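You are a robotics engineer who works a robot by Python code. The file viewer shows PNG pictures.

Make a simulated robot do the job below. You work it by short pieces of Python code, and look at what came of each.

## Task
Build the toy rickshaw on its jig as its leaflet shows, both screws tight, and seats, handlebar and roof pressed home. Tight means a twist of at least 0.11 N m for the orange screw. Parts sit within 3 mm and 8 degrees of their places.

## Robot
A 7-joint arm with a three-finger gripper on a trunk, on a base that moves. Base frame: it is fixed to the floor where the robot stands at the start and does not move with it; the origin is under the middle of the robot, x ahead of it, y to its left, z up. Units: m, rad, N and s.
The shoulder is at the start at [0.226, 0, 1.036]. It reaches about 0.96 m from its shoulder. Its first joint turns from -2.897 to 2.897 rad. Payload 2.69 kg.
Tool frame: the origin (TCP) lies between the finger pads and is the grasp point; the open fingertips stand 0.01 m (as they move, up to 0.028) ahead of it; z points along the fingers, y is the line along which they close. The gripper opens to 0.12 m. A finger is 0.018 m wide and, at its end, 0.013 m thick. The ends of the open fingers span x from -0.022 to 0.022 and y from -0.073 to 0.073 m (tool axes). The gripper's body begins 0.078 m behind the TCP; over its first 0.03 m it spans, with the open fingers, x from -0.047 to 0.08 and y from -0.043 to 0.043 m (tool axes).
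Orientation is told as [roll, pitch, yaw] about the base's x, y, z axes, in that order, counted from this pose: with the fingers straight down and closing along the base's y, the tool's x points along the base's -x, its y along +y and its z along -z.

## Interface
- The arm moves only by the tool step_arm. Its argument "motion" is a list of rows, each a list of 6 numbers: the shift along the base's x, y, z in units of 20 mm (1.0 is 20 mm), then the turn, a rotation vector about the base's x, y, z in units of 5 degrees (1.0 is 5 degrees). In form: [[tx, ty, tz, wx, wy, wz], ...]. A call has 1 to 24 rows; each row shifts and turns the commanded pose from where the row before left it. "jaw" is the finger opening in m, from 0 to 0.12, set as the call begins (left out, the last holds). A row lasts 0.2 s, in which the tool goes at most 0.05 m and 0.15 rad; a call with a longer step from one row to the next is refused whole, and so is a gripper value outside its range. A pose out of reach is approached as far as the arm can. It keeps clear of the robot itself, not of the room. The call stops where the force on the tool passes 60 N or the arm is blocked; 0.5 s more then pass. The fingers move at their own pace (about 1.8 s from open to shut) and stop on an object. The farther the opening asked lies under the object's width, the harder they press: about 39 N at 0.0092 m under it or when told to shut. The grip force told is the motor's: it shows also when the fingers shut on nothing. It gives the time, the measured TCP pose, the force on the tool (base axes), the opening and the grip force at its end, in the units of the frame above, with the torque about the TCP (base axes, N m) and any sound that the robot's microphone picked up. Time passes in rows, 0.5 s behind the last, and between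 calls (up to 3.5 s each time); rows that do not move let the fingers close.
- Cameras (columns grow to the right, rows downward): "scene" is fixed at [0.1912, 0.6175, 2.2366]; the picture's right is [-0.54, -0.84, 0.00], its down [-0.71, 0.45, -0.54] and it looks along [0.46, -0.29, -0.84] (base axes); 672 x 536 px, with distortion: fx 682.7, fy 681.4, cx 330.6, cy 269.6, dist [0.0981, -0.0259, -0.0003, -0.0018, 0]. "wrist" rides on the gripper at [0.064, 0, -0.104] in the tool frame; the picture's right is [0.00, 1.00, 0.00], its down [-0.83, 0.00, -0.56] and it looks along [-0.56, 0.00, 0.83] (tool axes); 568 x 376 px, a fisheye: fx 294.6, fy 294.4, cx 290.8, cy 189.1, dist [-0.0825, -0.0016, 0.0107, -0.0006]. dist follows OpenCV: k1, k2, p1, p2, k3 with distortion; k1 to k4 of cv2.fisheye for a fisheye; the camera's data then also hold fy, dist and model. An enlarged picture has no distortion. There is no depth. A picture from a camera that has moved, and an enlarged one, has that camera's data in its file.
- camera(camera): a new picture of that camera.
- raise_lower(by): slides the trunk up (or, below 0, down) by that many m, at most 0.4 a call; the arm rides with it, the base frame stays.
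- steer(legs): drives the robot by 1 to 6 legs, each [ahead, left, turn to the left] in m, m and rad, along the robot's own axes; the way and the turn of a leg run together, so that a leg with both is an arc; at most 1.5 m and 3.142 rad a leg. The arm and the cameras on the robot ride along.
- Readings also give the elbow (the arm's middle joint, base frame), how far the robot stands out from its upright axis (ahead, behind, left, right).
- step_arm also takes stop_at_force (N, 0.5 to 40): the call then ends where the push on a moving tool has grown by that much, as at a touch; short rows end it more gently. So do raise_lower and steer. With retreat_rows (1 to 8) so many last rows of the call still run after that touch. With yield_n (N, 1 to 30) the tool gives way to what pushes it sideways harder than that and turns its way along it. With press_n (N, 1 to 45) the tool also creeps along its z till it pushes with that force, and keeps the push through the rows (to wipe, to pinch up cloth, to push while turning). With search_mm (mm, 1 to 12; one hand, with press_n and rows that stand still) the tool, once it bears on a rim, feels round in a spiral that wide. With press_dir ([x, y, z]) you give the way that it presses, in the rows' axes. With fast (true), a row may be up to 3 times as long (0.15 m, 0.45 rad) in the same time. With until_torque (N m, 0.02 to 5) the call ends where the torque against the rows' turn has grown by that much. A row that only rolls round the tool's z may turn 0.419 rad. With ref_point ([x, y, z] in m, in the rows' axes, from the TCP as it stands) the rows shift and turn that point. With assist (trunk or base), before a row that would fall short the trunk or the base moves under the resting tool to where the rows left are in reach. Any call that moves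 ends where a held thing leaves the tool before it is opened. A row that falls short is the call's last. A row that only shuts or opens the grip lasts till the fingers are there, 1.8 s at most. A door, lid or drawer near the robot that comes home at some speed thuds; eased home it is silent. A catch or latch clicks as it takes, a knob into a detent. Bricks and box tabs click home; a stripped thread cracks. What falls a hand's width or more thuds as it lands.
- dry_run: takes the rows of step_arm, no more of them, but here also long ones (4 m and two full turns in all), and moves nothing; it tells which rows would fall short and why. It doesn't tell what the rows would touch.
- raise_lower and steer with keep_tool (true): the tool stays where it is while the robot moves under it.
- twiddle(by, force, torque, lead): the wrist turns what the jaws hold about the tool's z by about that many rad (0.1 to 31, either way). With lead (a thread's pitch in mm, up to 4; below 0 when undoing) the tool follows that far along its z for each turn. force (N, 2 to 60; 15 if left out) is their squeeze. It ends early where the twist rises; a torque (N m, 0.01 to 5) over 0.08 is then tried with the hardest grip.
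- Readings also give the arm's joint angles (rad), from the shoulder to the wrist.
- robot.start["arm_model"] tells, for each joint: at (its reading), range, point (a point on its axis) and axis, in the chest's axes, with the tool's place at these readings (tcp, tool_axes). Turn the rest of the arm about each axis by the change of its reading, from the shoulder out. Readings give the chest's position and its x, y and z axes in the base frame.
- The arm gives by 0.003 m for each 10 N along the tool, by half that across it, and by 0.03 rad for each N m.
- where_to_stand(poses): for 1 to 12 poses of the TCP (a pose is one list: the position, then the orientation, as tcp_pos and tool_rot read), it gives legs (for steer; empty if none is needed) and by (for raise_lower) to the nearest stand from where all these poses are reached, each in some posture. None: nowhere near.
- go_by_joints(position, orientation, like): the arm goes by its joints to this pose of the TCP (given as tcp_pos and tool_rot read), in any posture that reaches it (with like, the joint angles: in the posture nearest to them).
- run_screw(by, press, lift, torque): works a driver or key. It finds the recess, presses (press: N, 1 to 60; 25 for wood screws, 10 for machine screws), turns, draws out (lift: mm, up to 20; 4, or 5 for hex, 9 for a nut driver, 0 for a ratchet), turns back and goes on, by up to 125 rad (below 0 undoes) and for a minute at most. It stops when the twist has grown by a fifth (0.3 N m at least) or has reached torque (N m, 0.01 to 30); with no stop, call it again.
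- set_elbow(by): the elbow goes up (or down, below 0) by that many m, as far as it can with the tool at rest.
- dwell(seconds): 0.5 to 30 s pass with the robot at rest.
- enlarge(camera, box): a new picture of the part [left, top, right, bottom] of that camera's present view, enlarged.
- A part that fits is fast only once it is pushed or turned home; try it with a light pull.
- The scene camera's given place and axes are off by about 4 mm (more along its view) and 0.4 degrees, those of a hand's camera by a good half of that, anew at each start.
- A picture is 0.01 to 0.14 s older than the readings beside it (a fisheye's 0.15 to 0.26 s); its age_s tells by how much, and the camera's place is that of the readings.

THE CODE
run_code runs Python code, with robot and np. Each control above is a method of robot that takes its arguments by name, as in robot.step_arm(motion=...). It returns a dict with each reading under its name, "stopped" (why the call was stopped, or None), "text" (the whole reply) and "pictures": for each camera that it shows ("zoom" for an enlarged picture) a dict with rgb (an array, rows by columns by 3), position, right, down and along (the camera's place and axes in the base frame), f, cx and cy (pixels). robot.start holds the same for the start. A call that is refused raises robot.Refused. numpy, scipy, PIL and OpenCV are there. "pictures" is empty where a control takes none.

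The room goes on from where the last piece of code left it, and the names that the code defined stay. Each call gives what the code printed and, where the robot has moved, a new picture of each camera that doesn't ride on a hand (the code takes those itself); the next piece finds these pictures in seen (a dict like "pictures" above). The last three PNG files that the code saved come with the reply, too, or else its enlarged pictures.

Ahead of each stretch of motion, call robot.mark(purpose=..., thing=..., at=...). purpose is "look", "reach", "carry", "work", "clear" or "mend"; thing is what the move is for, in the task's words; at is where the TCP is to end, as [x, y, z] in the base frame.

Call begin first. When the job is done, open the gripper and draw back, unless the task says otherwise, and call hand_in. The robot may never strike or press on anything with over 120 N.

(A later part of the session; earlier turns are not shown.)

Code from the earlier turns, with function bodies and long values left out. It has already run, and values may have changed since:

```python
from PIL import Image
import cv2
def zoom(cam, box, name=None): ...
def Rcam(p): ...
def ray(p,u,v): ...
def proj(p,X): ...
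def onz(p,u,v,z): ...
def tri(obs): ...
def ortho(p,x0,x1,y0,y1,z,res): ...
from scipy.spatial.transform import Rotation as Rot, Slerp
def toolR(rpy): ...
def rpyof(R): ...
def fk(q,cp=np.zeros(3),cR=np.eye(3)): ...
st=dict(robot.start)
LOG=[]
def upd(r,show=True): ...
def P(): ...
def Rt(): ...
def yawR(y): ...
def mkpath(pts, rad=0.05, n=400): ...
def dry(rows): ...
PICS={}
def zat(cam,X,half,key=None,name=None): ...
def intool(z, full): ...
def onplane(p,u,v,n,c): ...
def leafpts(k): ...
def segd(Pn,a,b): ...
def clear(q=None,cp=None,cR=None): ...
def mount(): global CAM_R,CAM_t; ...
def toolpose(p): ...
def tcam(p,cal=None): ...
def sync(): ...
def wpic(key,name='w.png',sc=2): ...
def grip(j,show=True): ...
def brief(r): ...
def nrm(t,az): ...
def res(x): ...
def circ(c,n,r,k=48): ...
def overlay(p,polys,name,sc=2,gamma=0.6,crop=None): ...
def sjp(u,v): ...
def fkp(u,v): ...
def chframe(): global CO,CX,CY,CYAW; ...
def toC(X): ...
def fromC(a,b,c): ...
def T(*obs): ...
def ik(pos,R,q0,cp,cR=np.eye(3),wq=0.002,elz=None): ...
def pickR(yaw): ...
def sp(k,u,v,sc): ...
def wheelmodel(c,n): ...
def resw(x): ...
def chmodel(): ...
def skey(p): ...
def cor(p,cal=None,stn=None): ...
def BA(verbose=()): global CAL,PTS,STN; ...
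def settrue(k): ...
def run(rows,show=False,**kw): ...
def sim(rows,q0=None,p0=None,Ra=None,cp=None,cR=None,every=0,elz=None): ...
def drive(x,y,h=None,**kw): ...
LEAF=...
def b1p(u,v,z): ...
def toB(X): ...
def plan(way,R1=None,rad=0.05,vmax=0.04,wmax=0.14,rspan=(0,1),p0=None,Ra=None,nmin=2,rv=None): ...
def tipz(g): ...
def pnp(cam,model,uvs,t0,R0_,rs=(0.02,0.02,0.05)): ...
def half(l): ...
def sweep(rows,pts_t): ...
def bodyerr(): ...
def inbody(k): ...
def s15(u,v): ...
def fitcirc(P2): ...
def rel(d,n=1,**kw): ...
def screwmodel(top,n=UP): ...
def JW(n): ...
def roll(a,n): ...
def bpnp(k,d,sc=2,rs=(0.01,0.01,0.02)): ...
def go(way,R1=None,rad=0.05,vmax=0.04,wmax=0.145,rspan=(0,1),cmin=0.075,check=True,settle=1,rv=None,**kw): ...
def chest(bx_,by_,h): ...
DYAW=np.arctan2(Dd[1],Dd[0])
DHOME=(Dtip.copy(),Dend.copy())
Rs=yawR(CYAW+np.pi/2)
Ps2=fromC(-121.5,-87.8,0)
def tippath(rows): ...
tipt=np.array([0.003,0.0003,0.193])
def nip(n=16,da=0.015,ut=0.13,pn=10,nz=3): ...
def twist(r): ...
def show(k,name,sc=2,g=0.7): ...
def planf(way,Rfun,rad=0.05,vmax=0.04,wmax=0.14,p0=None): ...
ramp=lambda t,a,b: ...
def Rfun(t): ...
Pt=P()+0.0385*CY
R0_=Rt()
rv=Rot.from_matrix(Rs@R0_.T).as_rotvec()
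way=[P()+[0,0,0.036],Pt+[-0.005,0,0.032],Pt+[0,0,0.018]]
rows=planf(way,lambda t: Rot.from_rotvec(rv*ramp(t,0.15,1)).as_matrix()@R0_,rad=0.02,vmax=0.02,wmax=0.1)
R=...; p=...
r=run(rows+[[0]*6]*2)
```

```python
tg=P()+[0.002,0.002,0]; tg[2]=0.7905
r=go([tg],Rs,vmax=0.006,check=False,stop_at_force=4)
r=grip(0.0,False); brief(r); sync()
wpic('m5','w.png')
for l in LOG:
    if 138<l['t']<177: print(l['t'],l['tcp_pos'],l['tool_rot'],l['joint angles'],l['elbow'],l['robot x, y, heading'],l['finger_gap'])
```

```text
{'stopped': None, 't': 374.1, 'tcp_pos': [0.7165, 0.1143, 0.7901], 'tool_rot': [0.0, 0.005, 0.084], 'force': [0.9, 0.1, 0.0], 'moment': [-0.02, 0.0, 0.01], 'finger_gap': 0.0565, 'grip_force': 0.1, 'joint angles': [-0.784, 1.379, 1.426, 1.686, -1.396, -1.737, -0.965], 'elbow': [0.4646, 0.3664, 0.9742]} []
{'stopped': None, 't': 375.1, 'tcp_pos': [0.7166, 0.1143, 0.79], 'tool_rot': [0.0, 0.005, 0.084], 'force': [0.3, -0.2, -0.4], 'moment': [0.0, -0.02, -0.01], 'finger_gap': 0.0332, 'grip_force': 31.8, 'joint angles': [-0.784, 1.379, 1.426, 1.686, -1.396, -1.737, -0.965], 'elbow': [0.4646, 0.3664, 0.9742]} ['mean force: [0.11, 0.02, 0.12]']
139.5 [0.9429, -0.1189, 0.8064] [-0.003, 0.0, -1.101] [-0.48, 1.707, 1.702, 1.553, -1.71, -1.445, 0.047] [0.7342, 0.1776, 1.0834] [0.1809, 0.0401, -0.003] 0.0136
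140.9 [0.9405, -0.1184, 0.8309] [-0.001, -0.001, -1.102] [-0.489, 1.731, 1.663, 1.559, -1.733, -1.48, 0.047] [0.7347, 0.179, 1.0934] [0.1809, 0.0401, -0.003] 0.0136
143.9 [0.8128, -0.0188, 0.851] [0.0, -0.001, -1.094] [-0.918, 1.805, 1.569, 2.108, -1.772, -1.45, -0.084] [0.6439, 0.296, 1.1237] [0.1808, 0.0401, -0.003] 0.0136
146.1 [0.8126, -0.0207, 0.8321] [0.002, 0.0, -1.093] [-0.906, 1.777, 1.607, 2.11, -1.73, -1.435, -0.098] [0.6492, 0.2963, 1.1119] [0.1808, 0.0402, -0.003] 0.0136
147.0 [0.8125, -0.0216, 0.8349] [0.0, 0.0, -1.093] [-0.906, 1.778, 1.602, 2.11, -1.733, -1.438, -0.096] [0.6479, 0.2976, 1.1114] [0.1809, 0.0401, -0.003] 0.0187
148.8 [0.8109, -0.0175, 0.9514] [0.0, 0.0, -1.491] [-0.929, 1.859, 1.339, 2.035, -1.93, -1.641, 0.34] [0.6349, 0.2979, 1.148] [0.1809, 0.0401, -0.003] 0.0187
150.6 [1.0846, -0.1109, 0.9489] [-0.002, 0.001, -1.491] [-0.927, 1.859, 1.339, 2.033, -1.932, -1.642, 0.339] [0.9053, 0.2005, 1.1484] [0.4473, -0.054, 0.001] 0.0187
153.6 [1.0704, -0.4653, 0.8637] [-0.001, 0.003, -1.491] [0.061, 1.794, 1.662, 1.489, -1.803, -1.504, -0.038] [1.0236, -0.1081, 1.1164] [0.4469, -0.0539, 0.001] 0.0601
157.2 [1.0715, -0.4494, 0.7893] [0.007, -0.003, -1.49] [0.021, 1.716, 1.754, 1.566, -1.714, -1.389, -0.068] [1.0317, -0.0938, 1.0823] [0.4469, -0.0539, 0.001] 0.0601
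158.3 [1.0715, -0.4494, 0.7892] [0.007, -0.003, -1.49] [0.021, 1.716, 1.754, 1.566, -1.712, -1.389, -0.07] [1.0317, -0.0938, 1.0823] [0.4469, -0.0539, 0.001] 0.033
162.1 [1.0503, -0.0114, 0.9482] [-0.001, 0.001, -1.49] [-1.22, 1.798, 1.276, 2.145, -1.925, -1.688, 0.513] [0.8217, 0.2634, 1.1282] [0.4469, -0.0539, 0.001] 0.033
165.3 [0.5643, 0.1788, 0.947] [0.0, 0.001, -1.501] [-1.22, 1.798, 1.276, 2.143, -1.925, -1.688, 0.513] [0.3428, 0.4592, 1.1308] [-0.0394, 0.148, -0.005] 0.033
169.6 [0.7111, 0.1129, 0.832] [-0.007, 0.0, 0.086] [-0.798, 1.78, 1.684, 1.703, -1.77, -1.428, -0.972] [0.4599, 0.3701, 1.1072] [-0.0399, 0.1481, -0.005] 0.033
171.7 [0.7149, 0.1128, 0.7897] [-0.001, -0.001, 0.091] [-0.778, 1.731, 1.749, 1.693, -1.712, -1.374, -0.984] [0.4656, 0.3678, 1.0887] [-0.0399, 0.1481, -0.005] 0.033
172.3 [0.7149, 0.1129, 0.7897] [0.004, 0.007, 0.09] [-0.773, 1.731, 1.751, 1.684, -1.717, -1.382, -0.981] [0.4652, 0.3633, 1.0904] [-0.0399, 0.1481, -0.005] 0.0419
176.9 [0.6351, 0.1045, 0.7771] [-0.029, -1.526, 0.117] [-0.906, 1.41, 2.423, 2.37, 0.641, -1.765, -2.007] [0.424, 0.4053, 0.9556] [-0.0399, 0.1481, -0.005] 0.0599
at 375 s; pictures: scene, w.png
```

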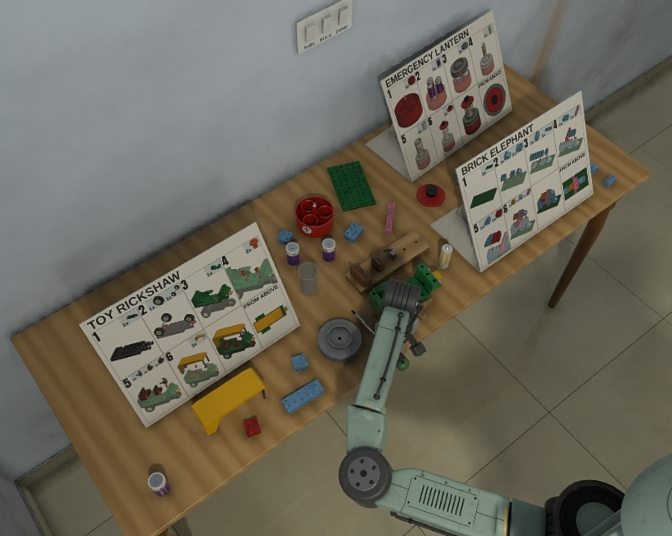

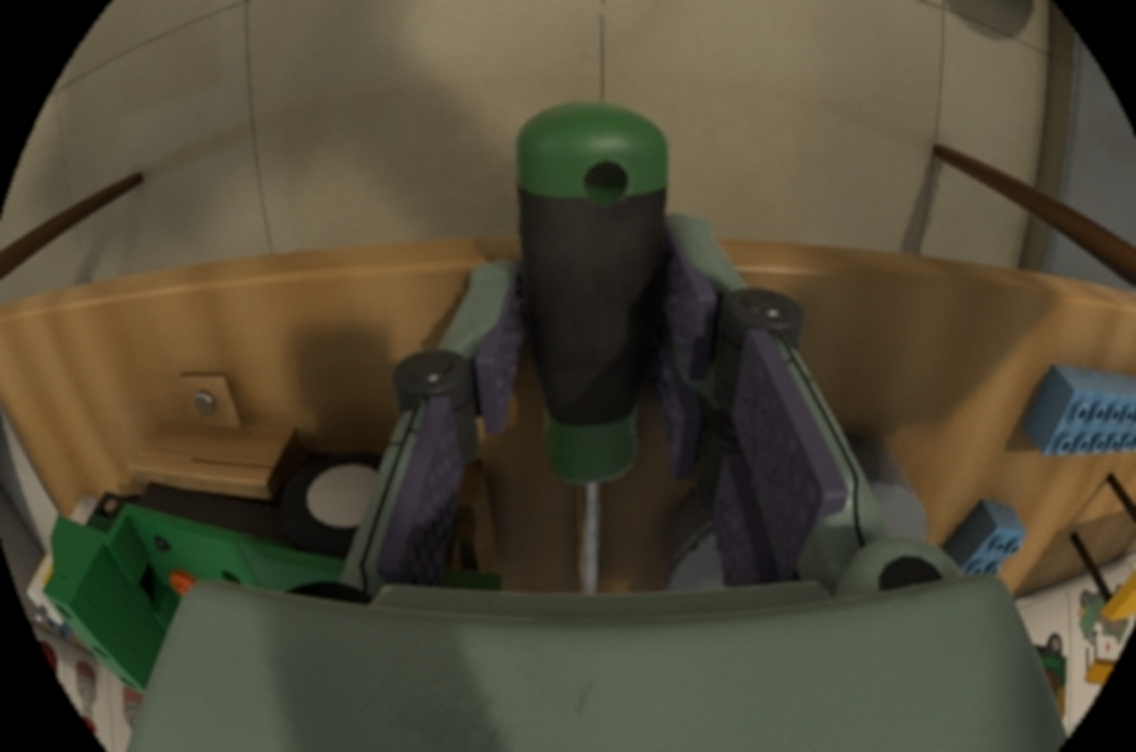

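```python
PDH2=np.array([1.072,-0.4545,0.7897])
robot.mark(purpose='carry',thing='screwdriver (back to its place)',at=PDH2.tolist())
cp=np.array(st['chest position']); cR=np.array(st['chest axes']).T
pa=P()+[-0.01,0.003,0.125]; qa,e=ik(pa,Rs,np.array(st['joint angles']),cp,cR)
pb=np.array([0.595,0.155,0.95]); qb,e=ik(pb,yawR(DYAW),np.array([-1.1,1.83,1.3,2.1,-1.93,-1.66,0.45]),cp,cR,elz=1.145); print(qa,qb,e)
for a in np.linspace(0,1,6):
    t,R,pts=fk(qa+(qb-qa)*a,cp,cR); print(t,t+R@[-0.155,0,0.025],pts[3])
r=go([P()+[0,0,0.05],pa],Rs,vmax=0.035,settle=0)
r=upd(robot.go_by_joints(position=pb.tolist(),orientation=[0,0,float(DYAW)],like=qb.tolist()),False); brief(r); sync()
```

```text
[-0.77    1.5399  1.2532  1.685  -1.576  -1.8898 -1.0071] [-1.1128  1.8478  1.3301  2.0476 -1.9276 -1.6491  0.4969] 1.6283865904518737e-06
[0.7051 0.1185 0.916 ] [0.8595 0.132  0.891 ] [0.4698 0.3688 1.0383]
[0.6887 0.1269 0.9309] [0.8399 0.0906 0.9095] [0.4534 0.3871 1.0599]
[0.6691 0.1347 0.9415] [0.8015 0.0527 0.9219] [0.4351 0.4032 1.0815]
[0.6467 0.1419 0.9481] [0.7472 0.023  0.9277] [0.415  0.4169 1.1029]
[0.622  0.1486 0.9508] [0.6811 0.005  0.928 ] [0.3937 0.428  1.1241]
[0.595 0.155 0.95 ] [0.6078 0.0005 0.925 ] [0.3713 0.4363 1.1449]
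4 [0.7051 0.1185 0.916 ] [-0.77  1.54  1.25  1.68 -1.57 -1.89 -1.01] 0.0 elb [0.47 0.37 1.04] {'rick': 0.287, 'ele': 0.361, 'lan': 0.58}
rows 5 emax 0.0 cmin 0.241
{'stopped': None, 't': 376.4, 'tcp_pos': [0.706, 0.1182, 0.9177], 'tool_rot': [0.002, 0.005, 0.094], 'force': [-0.2, -0.5, -0.7], 'moment': [-0.03, 0.03, -0.01], 'finger_gap': 0.0332, 'grip_force': 38.9, 'joint angles': [-0.806, 1.7, 1.396, 1.679, -1.723, -1.731, -0.997], 'elbow': [0.4579, 0.3723, 1.0913]} []
{'stopped': None, 't': 379.2, 'tcp_pos': [0.5946, 0.1551, 0.9527], 'tool_rot': [-0.002, 0.0, -1.485], 'force': [-0.8, 0.0, -0.7], 'moment': [0.03, 0.01, -0.02], 'finger_gap': 0.0332, 'grip_force': 38.9, 'joint angles': [-1.098, 1.794, 1.292, 2.044, -1.899, -1.709, 0.478], 'elbow': [0.3774, 0.4393, 1.1297]} []
at 379 s; pictures: scene
```

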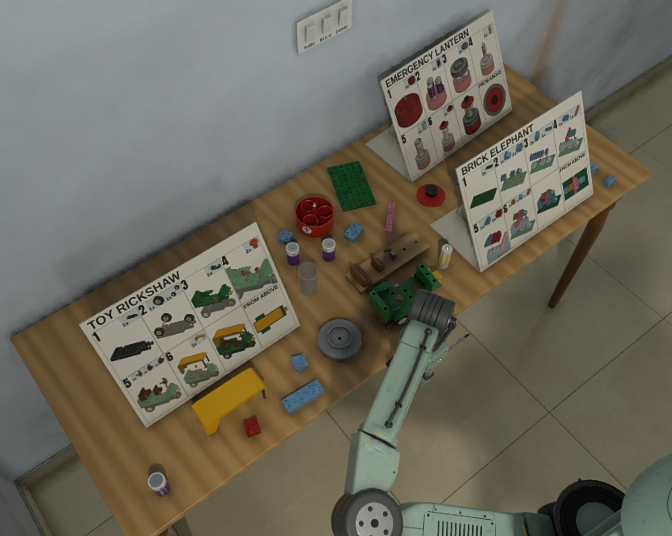

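```python
zat('scene',fromC(10,120,-5),40,'n0tray','a.png'); zat('scene',JW([-10,0,15]),48,'n0toy','b.png'); zat('scene',(232,402),52,'n0roof','c.png')
# check the drive
q=np.array(st['joint angles']); cp=np.array(st['chest position']); cR=np.array(st['chest axes']).T; LP=np.vstack([leafpts(k) for k in LEAF])
d=np.array([0.452+0.0399,-0.053-0.1481,0])
for a in np.linspace(0.4,1,7):
    tip=P()+Rt()@[-0.155,0,0.025]+a*d
    print(round(a,1),{k:min(v) for k,v in clear(q,cp+a*d,cR).items()},np.linalg.norm(LP-tip,axis=1).min().round(3))
```

```text
0.4 {'rick': 0.268, 'ele': 0.297, 'lan': 0.504} 0.147
0.5 {'rick': 0.256, 'ele': 0.266, 'lan': 0.458} 0.111
0.6 {'rick': 0.251, 'ele': 0.239, 'lan': 0.413} 0.088
0.7 {'rick': 0.256, 'ele': 0.216, 'lan': 0.368} 0.088
0.8 {'rick': 0.245, 'ele': 0.203, 'lan': 0.324} 0.111
0.9 {'rick': 0.217, 'ele': 0.203, 'lan': 0.281} 0.146
1.0 {'rick': 0.196, 'ele': 0.216, 'lan': 0.239} 0.123
at 379 s; pictures: a.png, b.png, c.png
```

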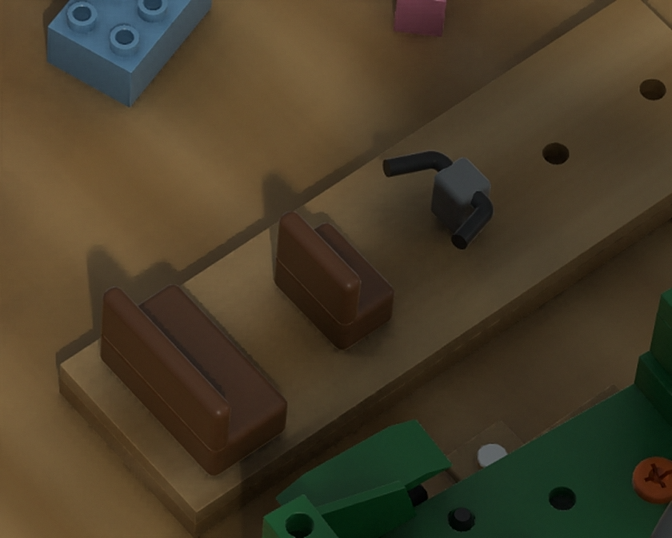

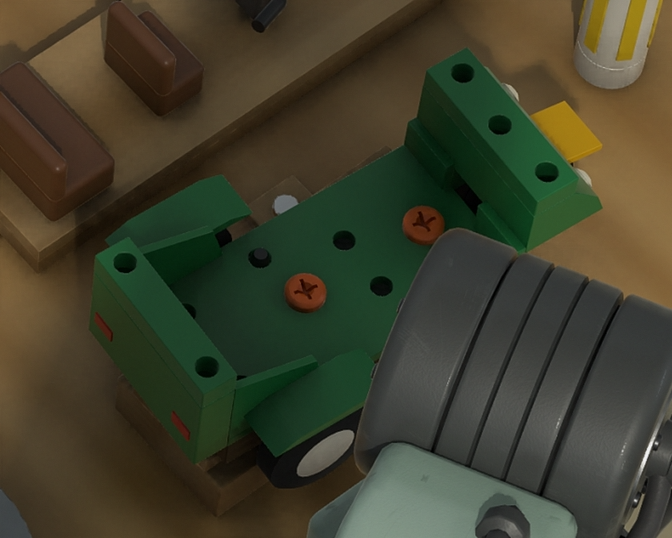

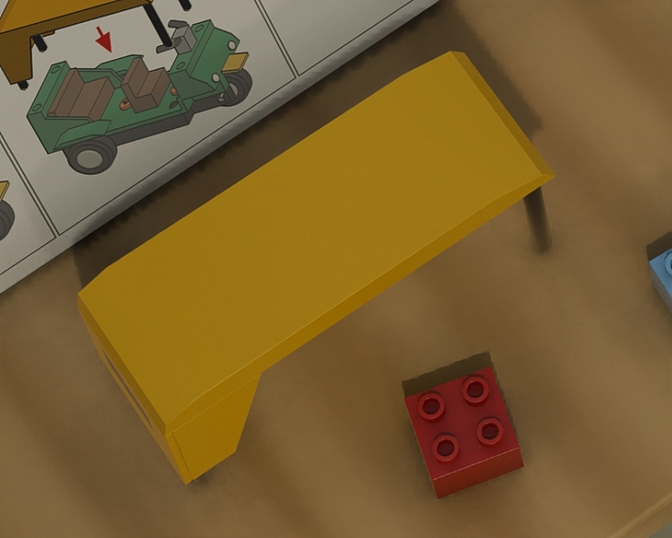

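```python
r=drive(0.455,-0.052,0)
wpic('m6','w.png')
zat('wrist',fromC(10,120,-5),60,'m6seat','a.png')
way=[[1.072,-0.22,0.95],PDH2+[0,-0.002,0.11],PDH2+[0,0,0.035]]
rows=plan(way,yawR(DYAW),rad=0.06,vmax=0.04); sim(rows,every=3); sweep(rows,[[-0.155,0,0.025],[0.05,0,0.01],[0.1,0,-0.11]])
```

```text
{'stopped': None, 't': 382.3, 'tcp_pos': [1.1129, -0.04, 0.9534], 'tool_rot': [-0.002, 0.0, -1.478], 'force': [0.1, -0.6, -0.6], 'moment': [0.06, 0.04, 0.0], 'finger_gap': 0.0332, 'grip_force': 38.8, 'joint angles': [-1.098, 1.794, 1.292, 2.042, -1.901, -1.71, 0.476], 'elbow': [0.8946, 0.2387, 1.1254]} []
[0.4803, -0.056, 0.001]
0 [ 1.1111 -0.05    0.9531] [-1.08  1.8   1.29  2.05 -1.9  -1.7   0.45] 0.0 elb [0.9  0.24 1.13] {'rick': 0.18, 'ele': 0.231, 'lan': 0.223}
3 [ 1.0924 -0.1312  0.9516] [-0.91  1.84  1.31  2.09 -1.94 -1.65  0.25] 0.0 elb [0.94 0.2  1.15] {'rick': 0.182, 'ele': 0.17, 'lan': 0.172}
6 [ 1.0734 -0.2402  0.9445] [-0.62  1.89  1.38  2.04 -1.95 -1.59  0.02] 0.0 elb [1.   0.11 1.16] {'rick': 0.215, 'ele': 0.133, 'lan': 0.148}
9 [ 1.072  -0.3492  0.9225] [-0.3   1.89  1.5   1.86 -1.9  -1.55 -0.09] 0.0 elb [1.04 0.01 1.16] {'rick': 0.289, 'ele': 0.123, 'lan': 0.147}
12 [ 1.072  -0.447   0.8791] [-0.01  1.82  1.62  1.64 -1.82 -1.51 -0.13] 0.0 elb [ 1.05 -0.09  1.13] {'rick': 0.364, 'ele': 0.116, 'lan': 0.134}
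15 [ 1.072  -0.4545  0.8247] [ 0.02  1.76  1.69  1.64 -1.75 -1.44 -0.14] 0.0 elb [ 1.06 -0.1   1.1 ] {'rick': 0.365, 'ele': 0.115, 'lan': 0.106}
rows 16 emax 0.0 cmin 0.106
sweep: leaflets 0.099 wall 0.213
at 382 s; pictures: scene, w.png, a.png
```

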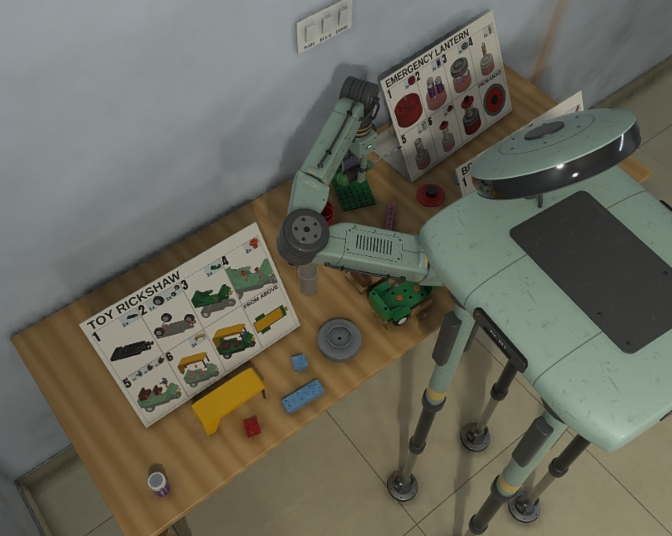

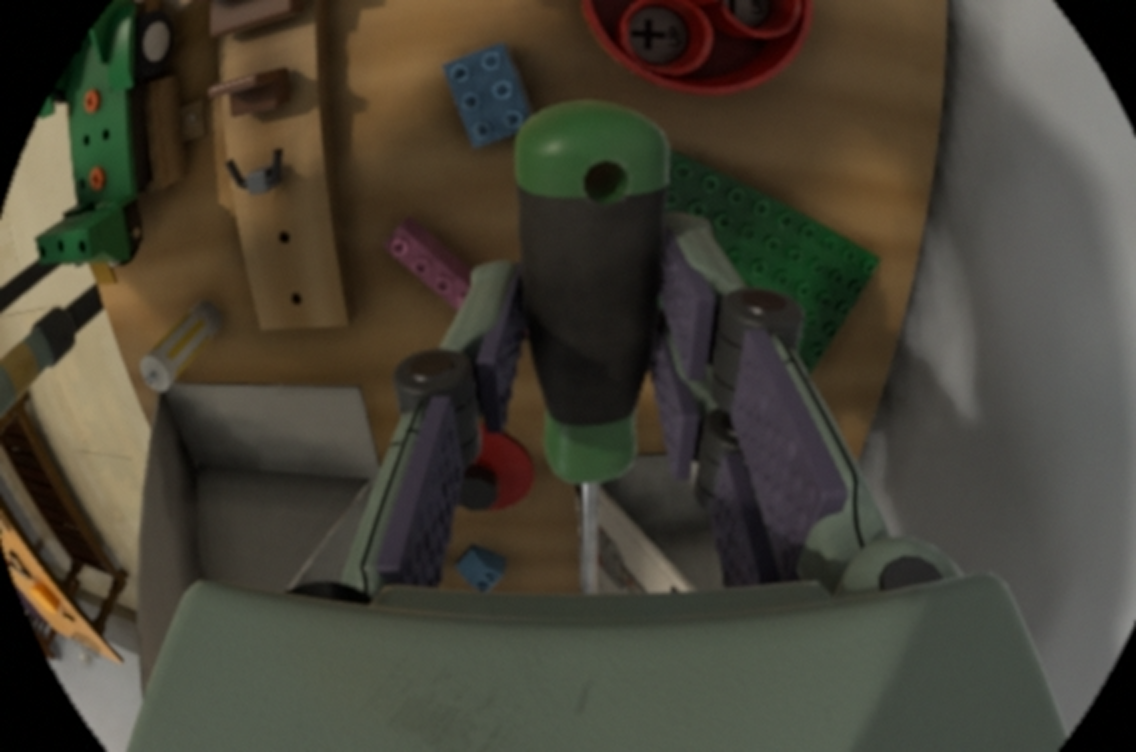

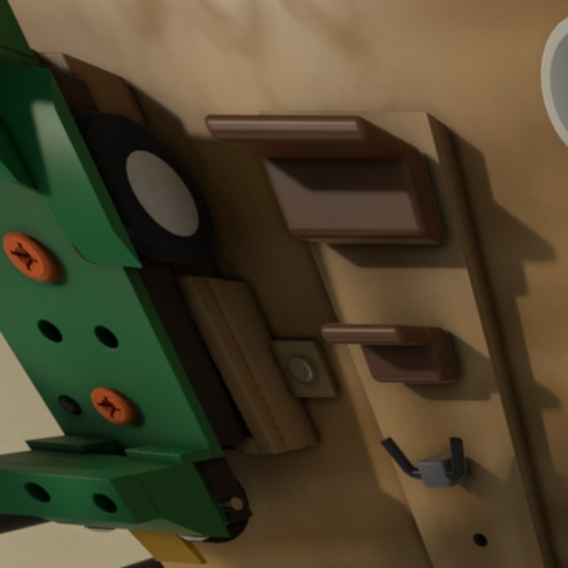

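```python
r=go(way,yawR(DYAW),rad=0.06,vmax=0.04,settle=1)
wpic('m7','w.png'); print(clear())
```

```text
15 [ 1.072  -0.4545  0.8247] [ 0.02  1.76  1.69  1.64 -1.75 -1.44 -0.14] 0.0 elb [ 1.06 -0.1   1.1 ] {'rick': 0.365, 'ele': 0.115, 'lan': 0.106}
rows 16 emax 0.0 cmin 0.106
{'stopped': None, 't': 386.5, 'tcp_pos': [1.0732, -0.453, 0.8256], 'tool_rot': [0.001, 0.002, -1.487], 'force': [0.1, 0.4, -1.6], 'moment': [0.03, 0.0, -0.02], 'finger_gap': 0.0332, 'grip_force': 38.0, 'joint angles': [0.016, 1.761, 1.695, 1.625, -1.756, -1.442, -0.131], 'elbow': [1.0589, -0.0919, 1.1022]} []
{'rick': [0.366, 0.37, 0.484, 0.719], 'ele': [0.135, 0.162, 0.125, 0.118], 'lan': [0.283, 0.219, 0.217, 0.104]}
at 387 s; pictures: scene, w.png
```

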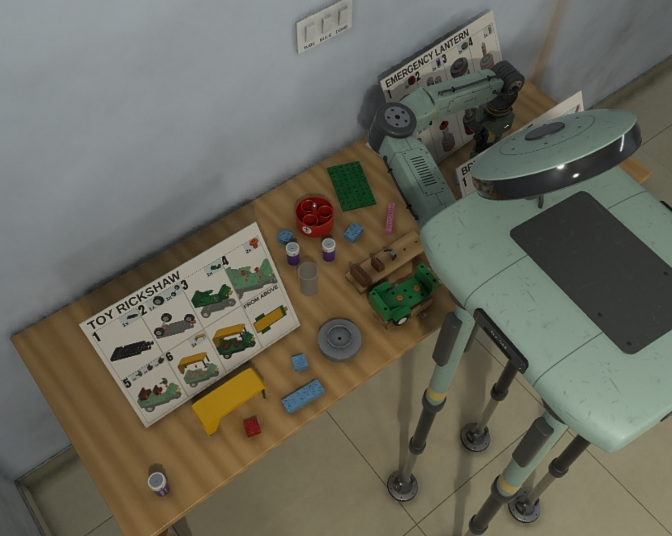

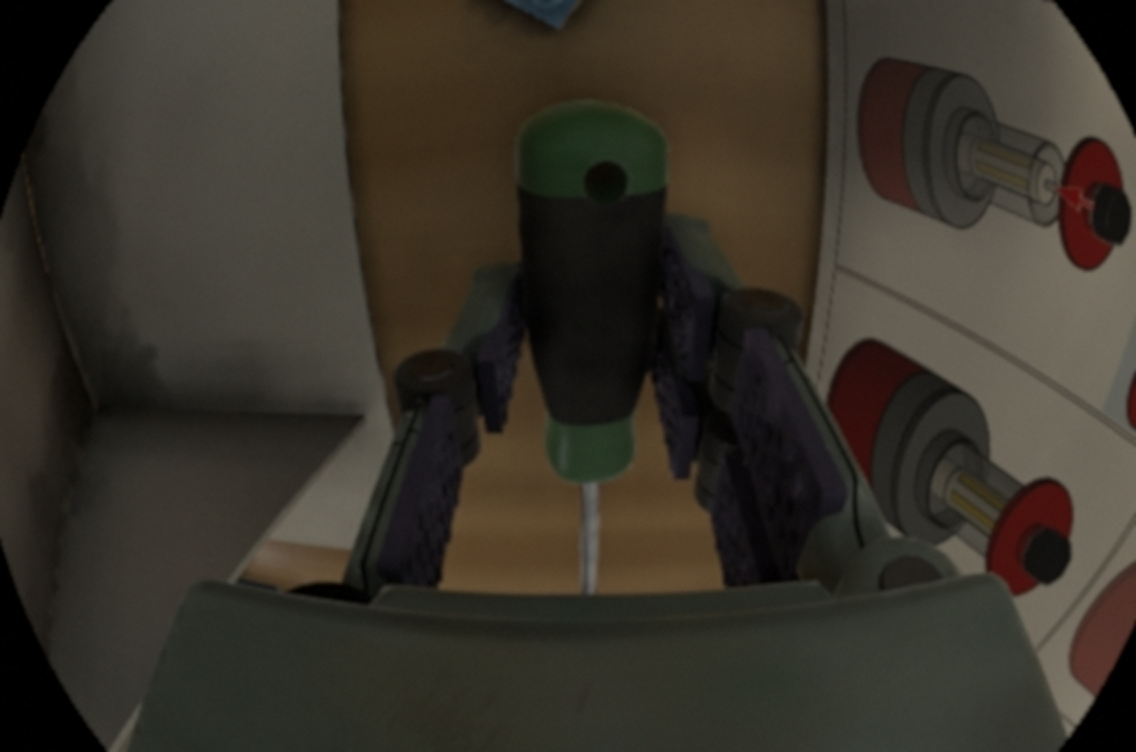

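```python
r=go([PDH2+[0,0,-0.0015]],yawR(DYAW),vmax=0.006,check=False,stop_at_force=3)
print(P())
if P()[2]<0.7925:
    robot.mark(purpose='clear',thing='screwdriver',at=[1.10,-0.05,0.95])
    r=grip(0.044,False); brief(r); sync()
wpic('m8','w.png')
```

```text
{'stopped': "stopped in row 10: the force on the tool changed by as much as was asked; the commanded pose now lies on the row's line, as far along as the tool got", 't': 389.1, 'tcp_pos': [1.068, -0.4552, 0.7934], 'tool_rot': [0.001, 0.002, -1.487], 'force': [0.7, -0.1, 0.2], 'moment': [0.05, 0.0, -0.01], 'finger_gap': 0.0332, 'grip_force': 39.0, 'joint angles': [0.026, 1.719, 1.737, 1.637, -1.71, -1.398, -0.154], 'elbow': [1.0594, -0.0983, 1.0846]} ["stopped in row 10: the force on the tool changed by as much as was asked; the commanded pose now lies on the row's line, as far along as the tool got"]
[ 1.0688 -0.4551  0.7934]
at 389 s; pictures: scene, w.png
```

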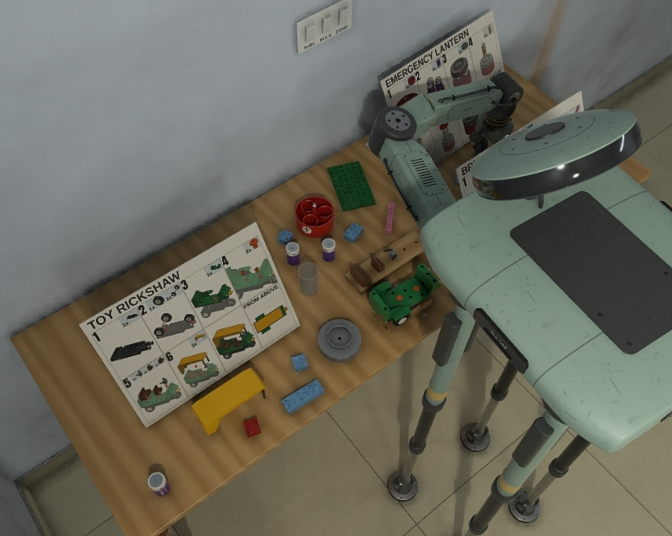

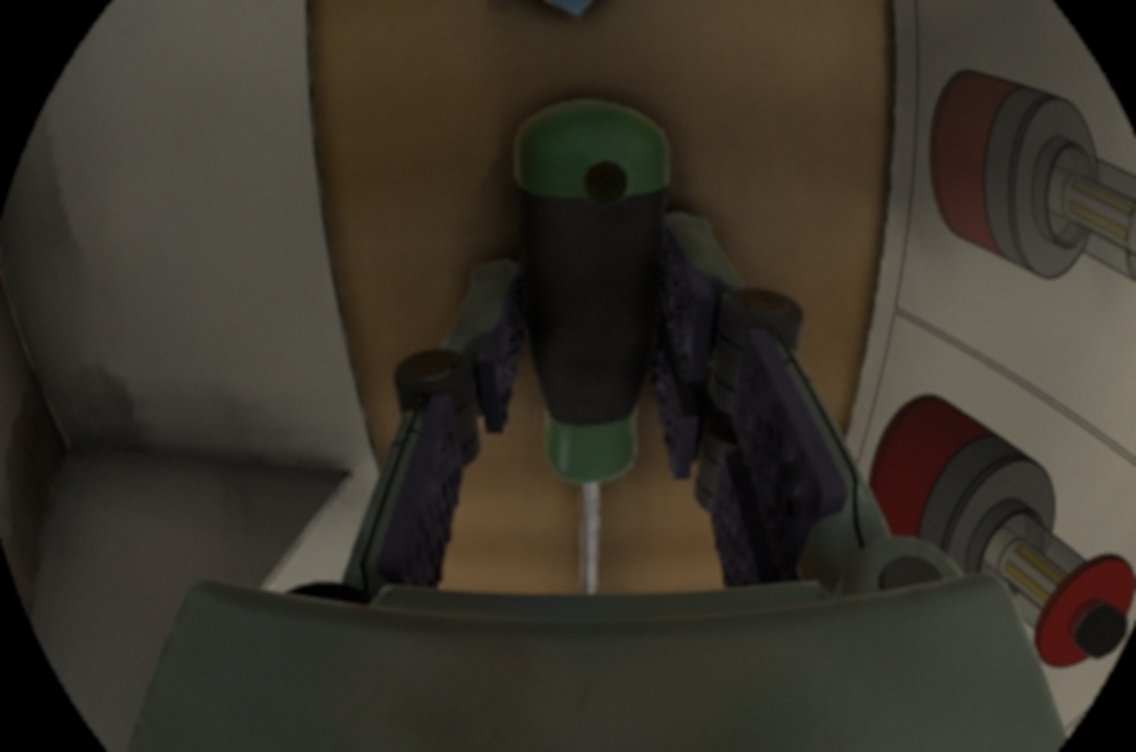

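```python
rel([0,0,-0.0025],1)
robot.mark(purpose='clear',thing='screwdriver',at=[1.16,-0.06,0.95])
r=grip(0.046,False); brief(r); sync()
wpic('m9','a.png')
way=[P()+[0.002,0,0.11],[1.075,-0.22,0.95],[1.16,-0.06,0.95]]
rows=plan(way,yawR(CYAW),rad=0.06,vmax=0.04); sim(rows,every=4)
assert sim.emax<0.002 and sim.cmin>0.075
r=run(rows[:5]); brief(r); sync()
wpic('m10','w.png')
```

```text
{'stopped': None, 't': 389.7, 'tcp_pos': [1.0694, -0.456, 0.7907], 'tool_rot': [0.001, 0.002, -1.487], 'force': [-0.4, 0.1, 2.0], 'moment': [0.04, 0.03, -0.03], 'finger_gap': 0.0332, 'grip_force': 38.4, 'joint angles': [0.028, 1.716, 1.738, 1.632, -1.707, -1.398, -0.152], 'elbow': [1.0581, -0.098, 1.0869]} []
{'stopped': None, 't': 390.5, 'tcp_pos': [1.0693, -0.4561, 0.7903], 'tool_rot': [0.001, 0.002, -1.487], 'force': [-0.3, -0.7, 0.0], 'moment': [-0.01, 0.02, 0.0], 'finger_gap': 0.0464, 'grip_force': 0.1, 'joint angles': [0.03, 1.714, 1.74, 1.634, -1.705, -1.396, -0.152], 'elbow': [1.0606, -0.0989, 1.0865]} ['mean force: [0.23, -0.1, 0.3]']
0 [ 1.0701 -0.4556  0.7995] [ 0.03  1.73  1.73  1.63 -1.72 -1.41 -0.15] 0.0 elb [ 1.06 -0.1   1.09] {'rick': 0.366, 'ele': 0.113, 'lan': 0.095}
4 [ 1.0725 -0.4111  0.9081] [-0.11  1.87  1.56  1.71 -1.87 -1.54 -0.11] 0.0 elb [ 1.05 -0.05  1.14] {'rick': 0.339, 'ele': 0.119, 'lan': 0.145}
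8 [ 1.0755 -0.2573  0.9416] [-0.56  1.89  1.39  2.01 -1.93 -1.59  0.01] 0.0 elb [1.01 0.1  1.16] {'rick': 0.222, 'ele': 0.134, 'lan': 0.146}
12 [ 1.1323 -0.1122  0.95  ] [-0.89  1.82  1.34  1.97 -1.89 -1.68  0.36] 0.0 elb [0.95 0.19 1.14] {'rick': 0.173, 'ele': 0.215, 'lan': 0.161}
15 [ 1.16 -0.06  0.95] [-0.97  1.8   1.35  1.89 -1.86 -1.7   0.52] 0.0 elb [0.93 0.21 1.13] {'rick': 0.168, 'ele': 0.262, 'lan': 0.193}
rows 16 emax 0.0 cmin 0.095
{'stopped': None, 't': 392.1, 'tcp_pos': [1.0706, -0.4131, 0.9101], 'tool_rot': [0.002, -0.002, -1.487], 'force': [-0.6, -0.2, 0.5], 'moment': [0.02, -0.01, 0.03], 'finger_gap': 0.0464, 'grip_force': 0.0, 'joint angles': [-0.11, 1.873, 1.555, 1.714, -1.869, -1.541, -0.117], 'elbow': [1.0488, -0.0503, 1.1435]} []
at 392 s; pictures: scene, a.png, w.png
```

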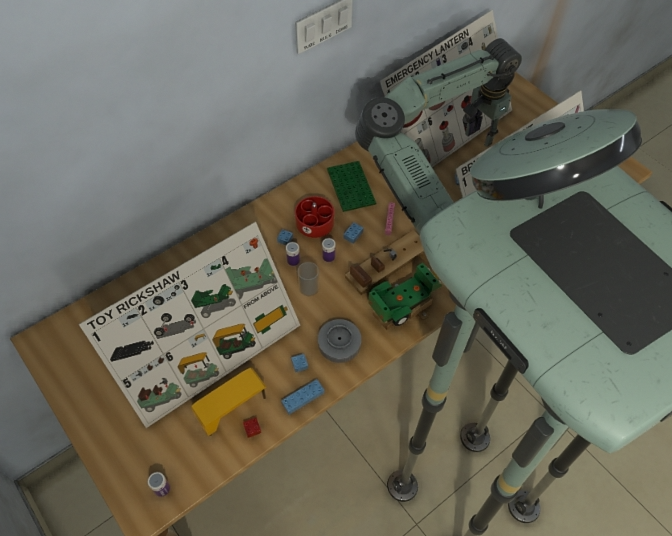

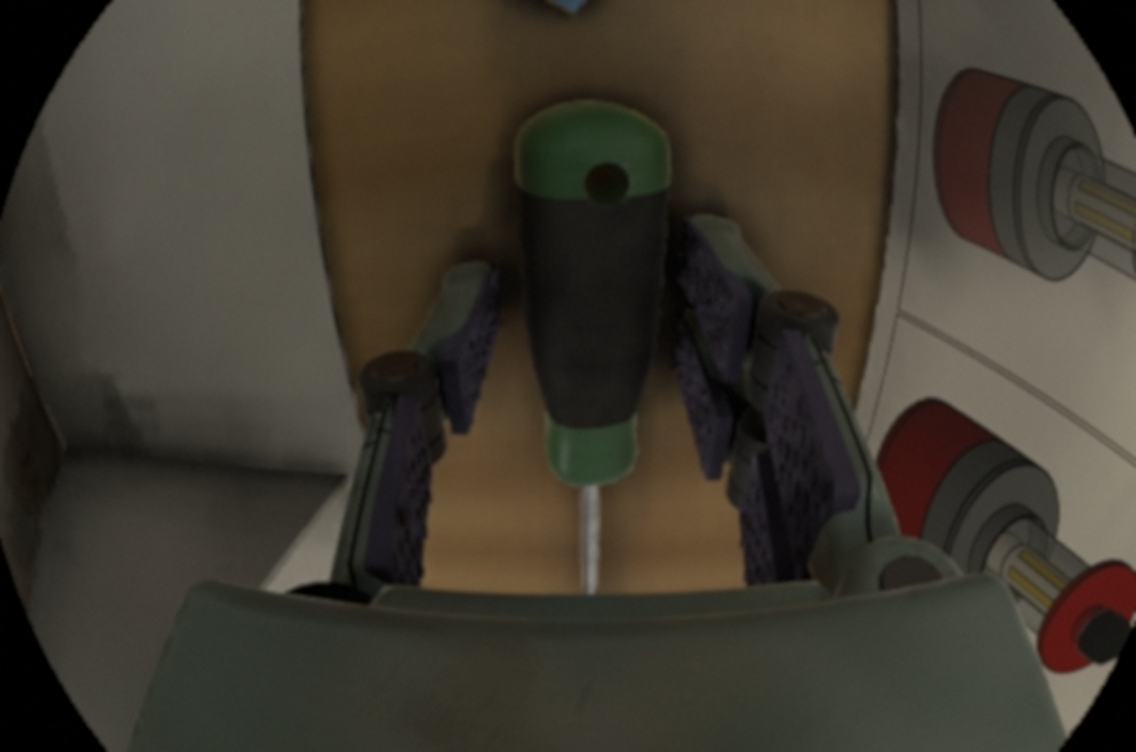

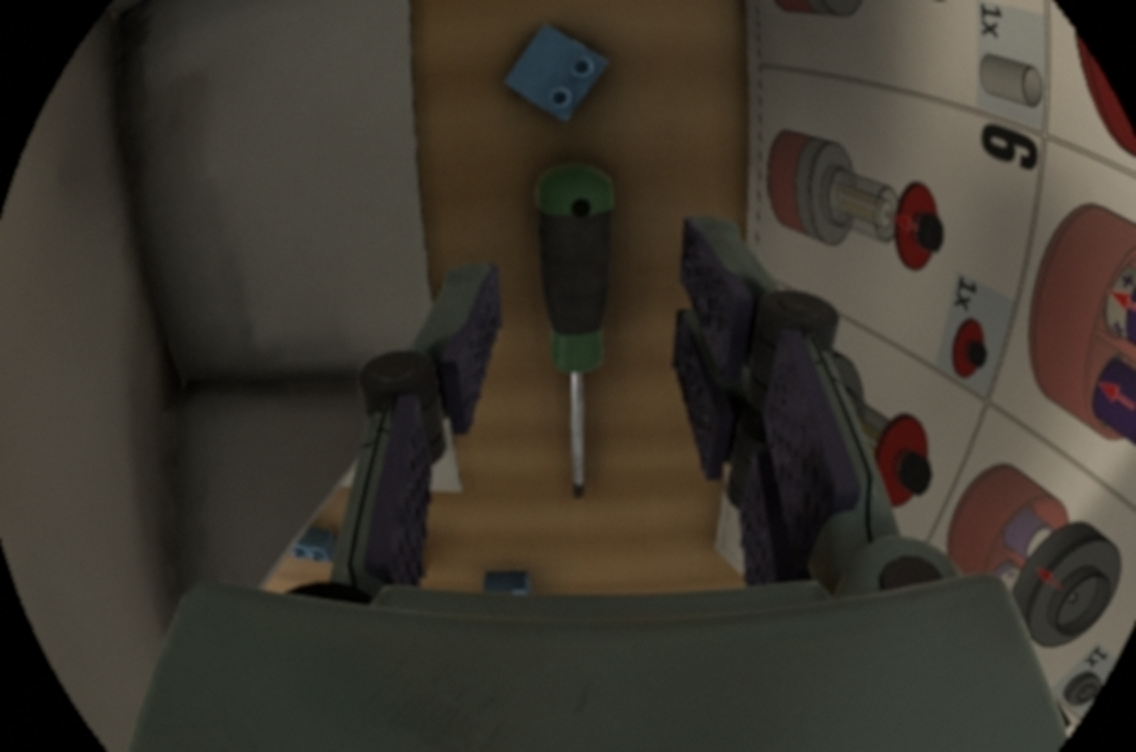

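```python
c=cor('m10'); print(onz(c,578/2,496/2,0.765),onz(c,574/2,166/2,0.7755),DHOME)
show('s0seat','a.png',2); show('m6seat','b.png',2); show('n0tray','c.png',2,0.6)
for k in ['s0seat','m6seat','t0seat','p1seat','t0z','s0scr']: print(k,toC(PICS[k]['position']))
```

```text
[ 1.083  -0.6066  0.765 ] [ 1.065  -0.4055  0.7755] (array([ 1.0845, -0.6044,  0.7648]), array([ 1.0676, -0.4011,  0.7755]))
s0seat [  6.1936  82.9532 225.1901]
m6seat [  3.804  294.1761 262.4901]
t0seat [ -15.7489 -154.9391  369.6901]
p1seat [120.9834 -68.1935 150.8901]
t0z [ -15.7489 -154.9391  369.6901]
s0scr [  6.1936  82.9532 225.1901]
at 392 s; pictures: a.png, b.png, c.png
```

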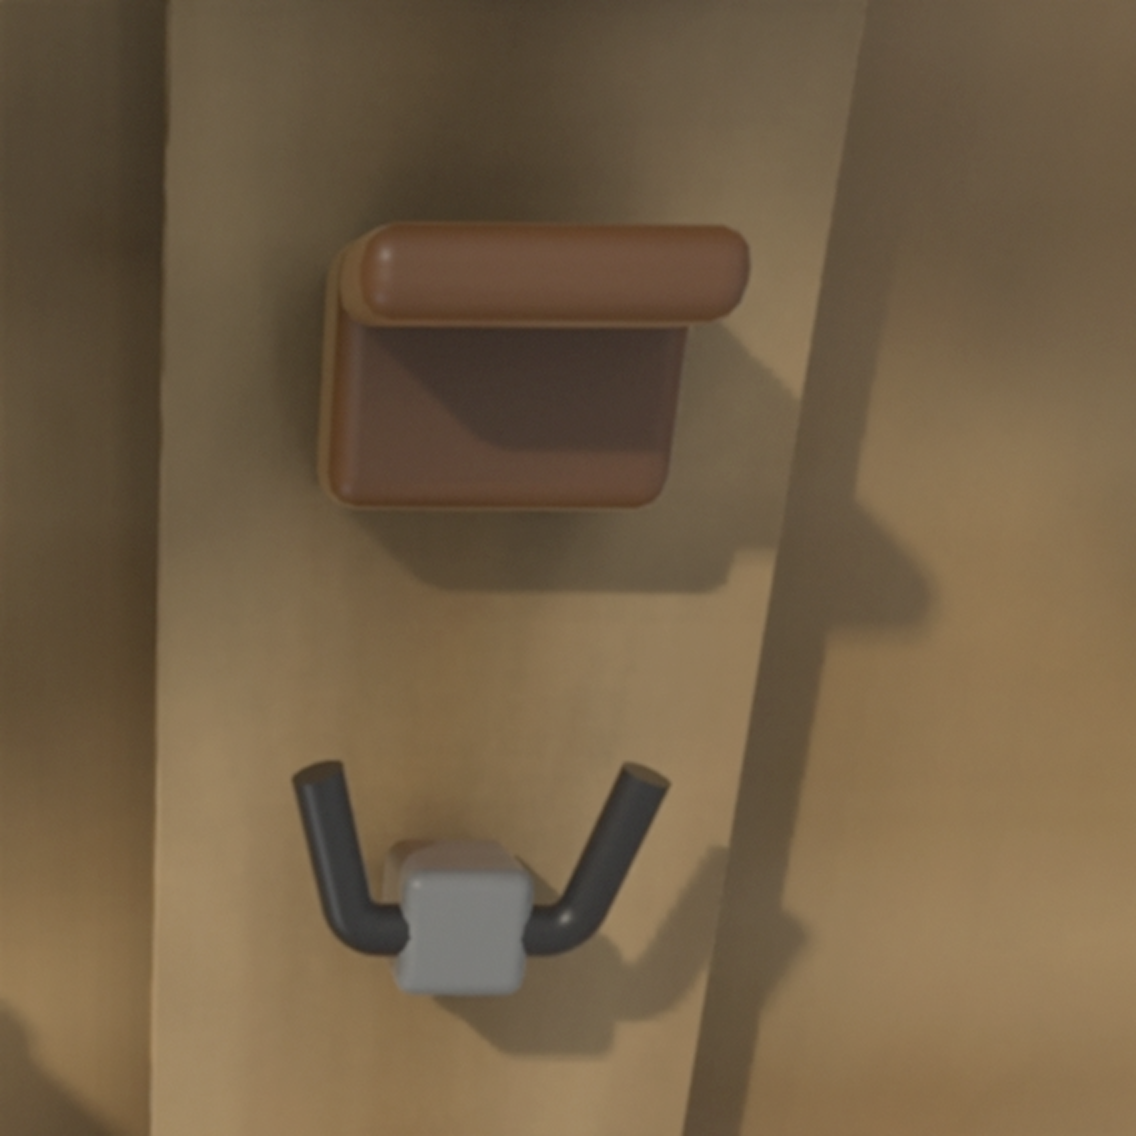

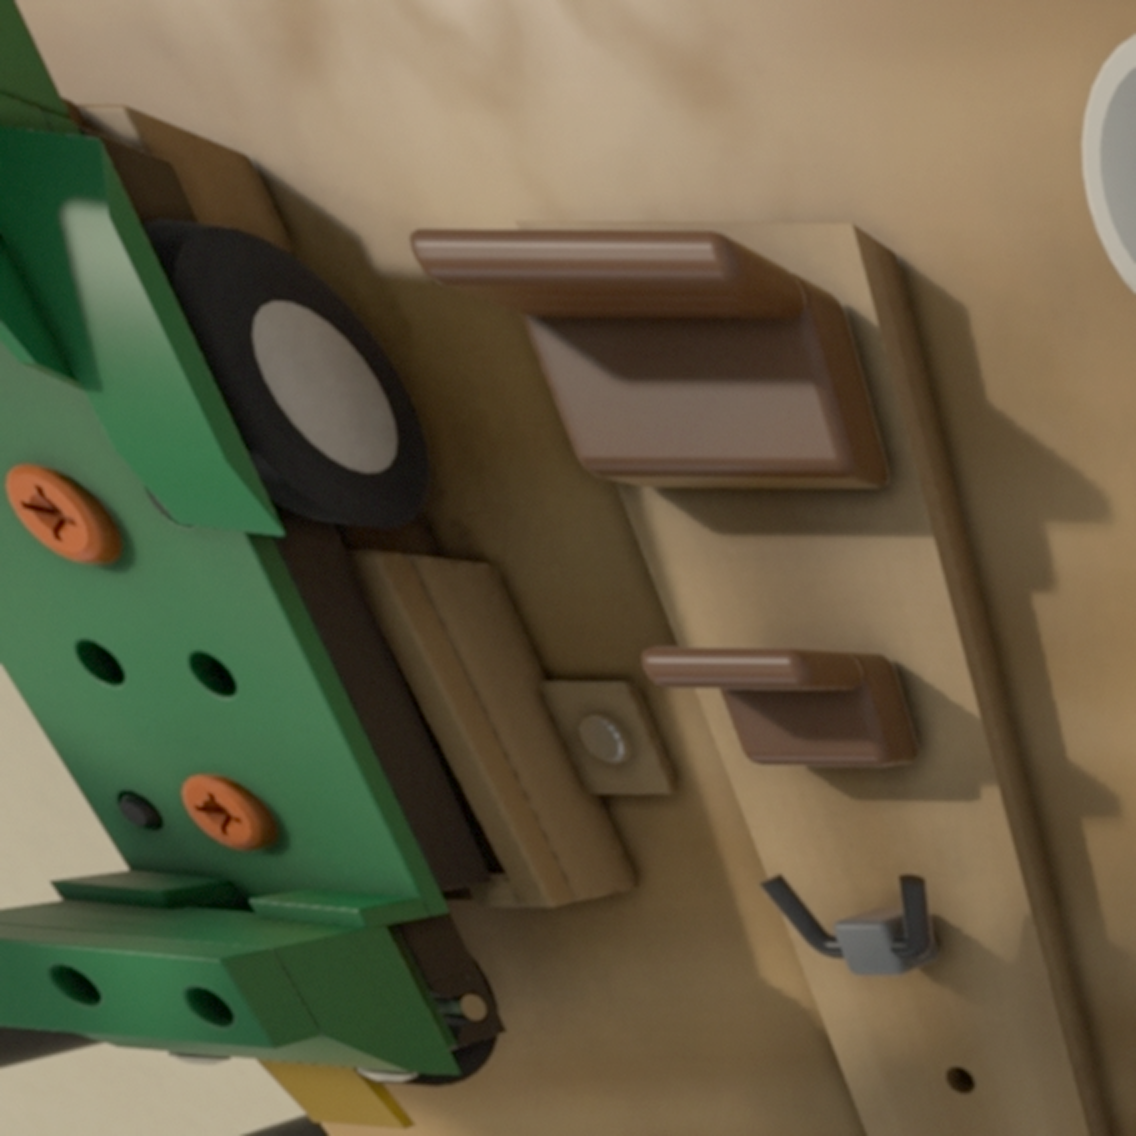

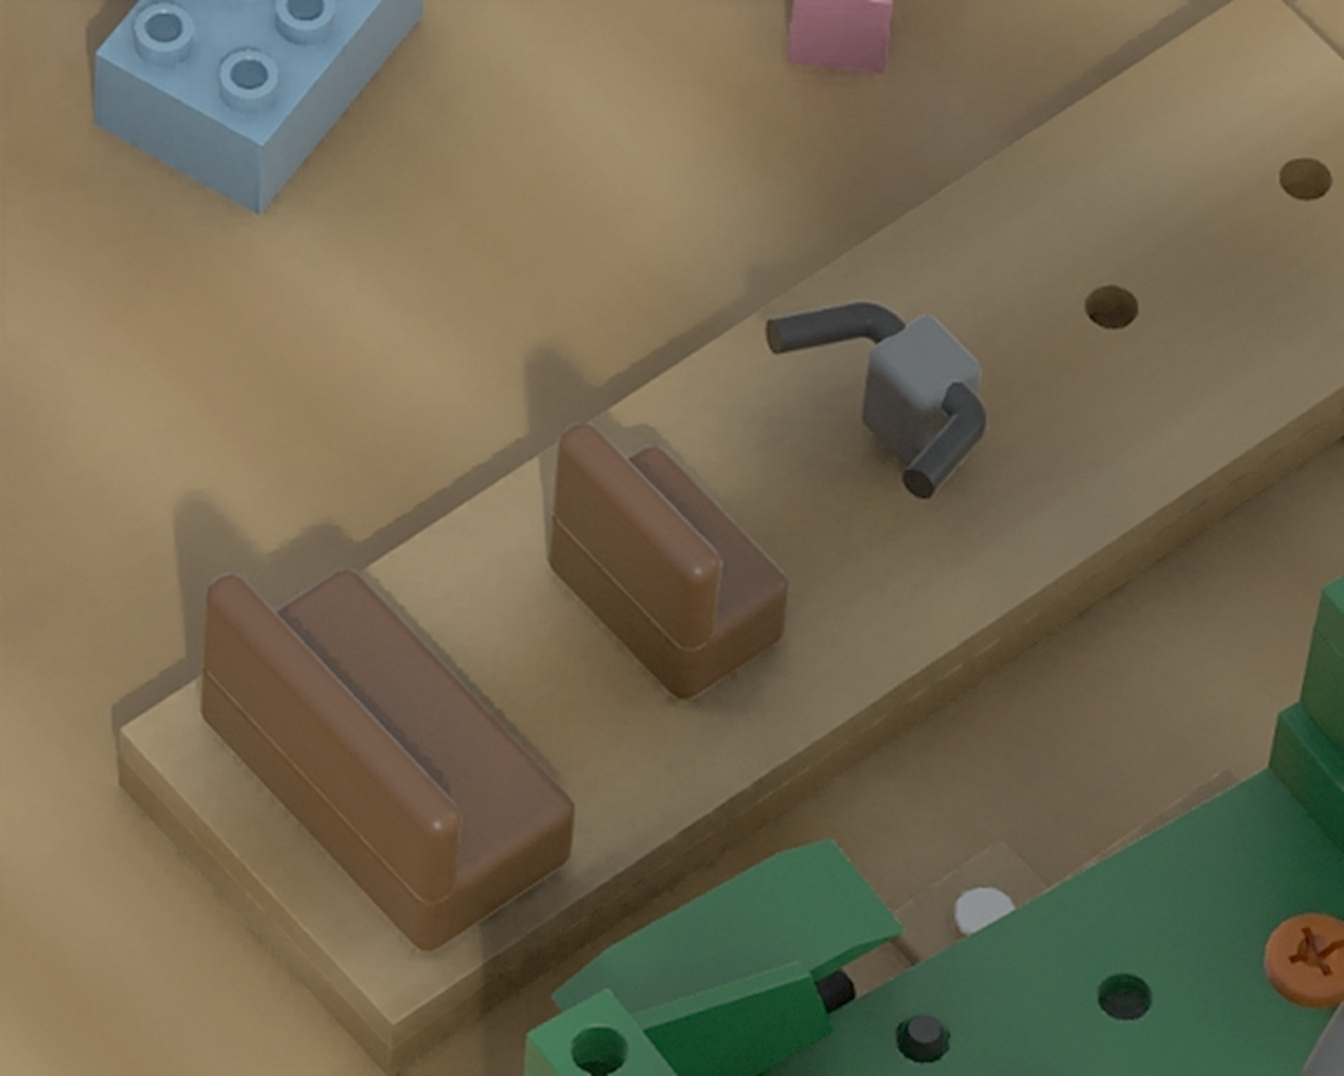

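```python
show('t0seat','a.png',2); show('p1seat','b.png',2)
z=zoom('scene',[115,325,235,420]); im=cv2.resize(z['rgb'],None,fx=2,fy=2,interpolation=cv2.INTER_CUBIC); M=cv2.getRotationMatrix2D((672,538),-32,1); Image.fromarray(cv2.warpAffine(im,M,(1344,1076))).save('c.png')
```

```text
at 392 s; pictures: a.png, b.png, c.png
```

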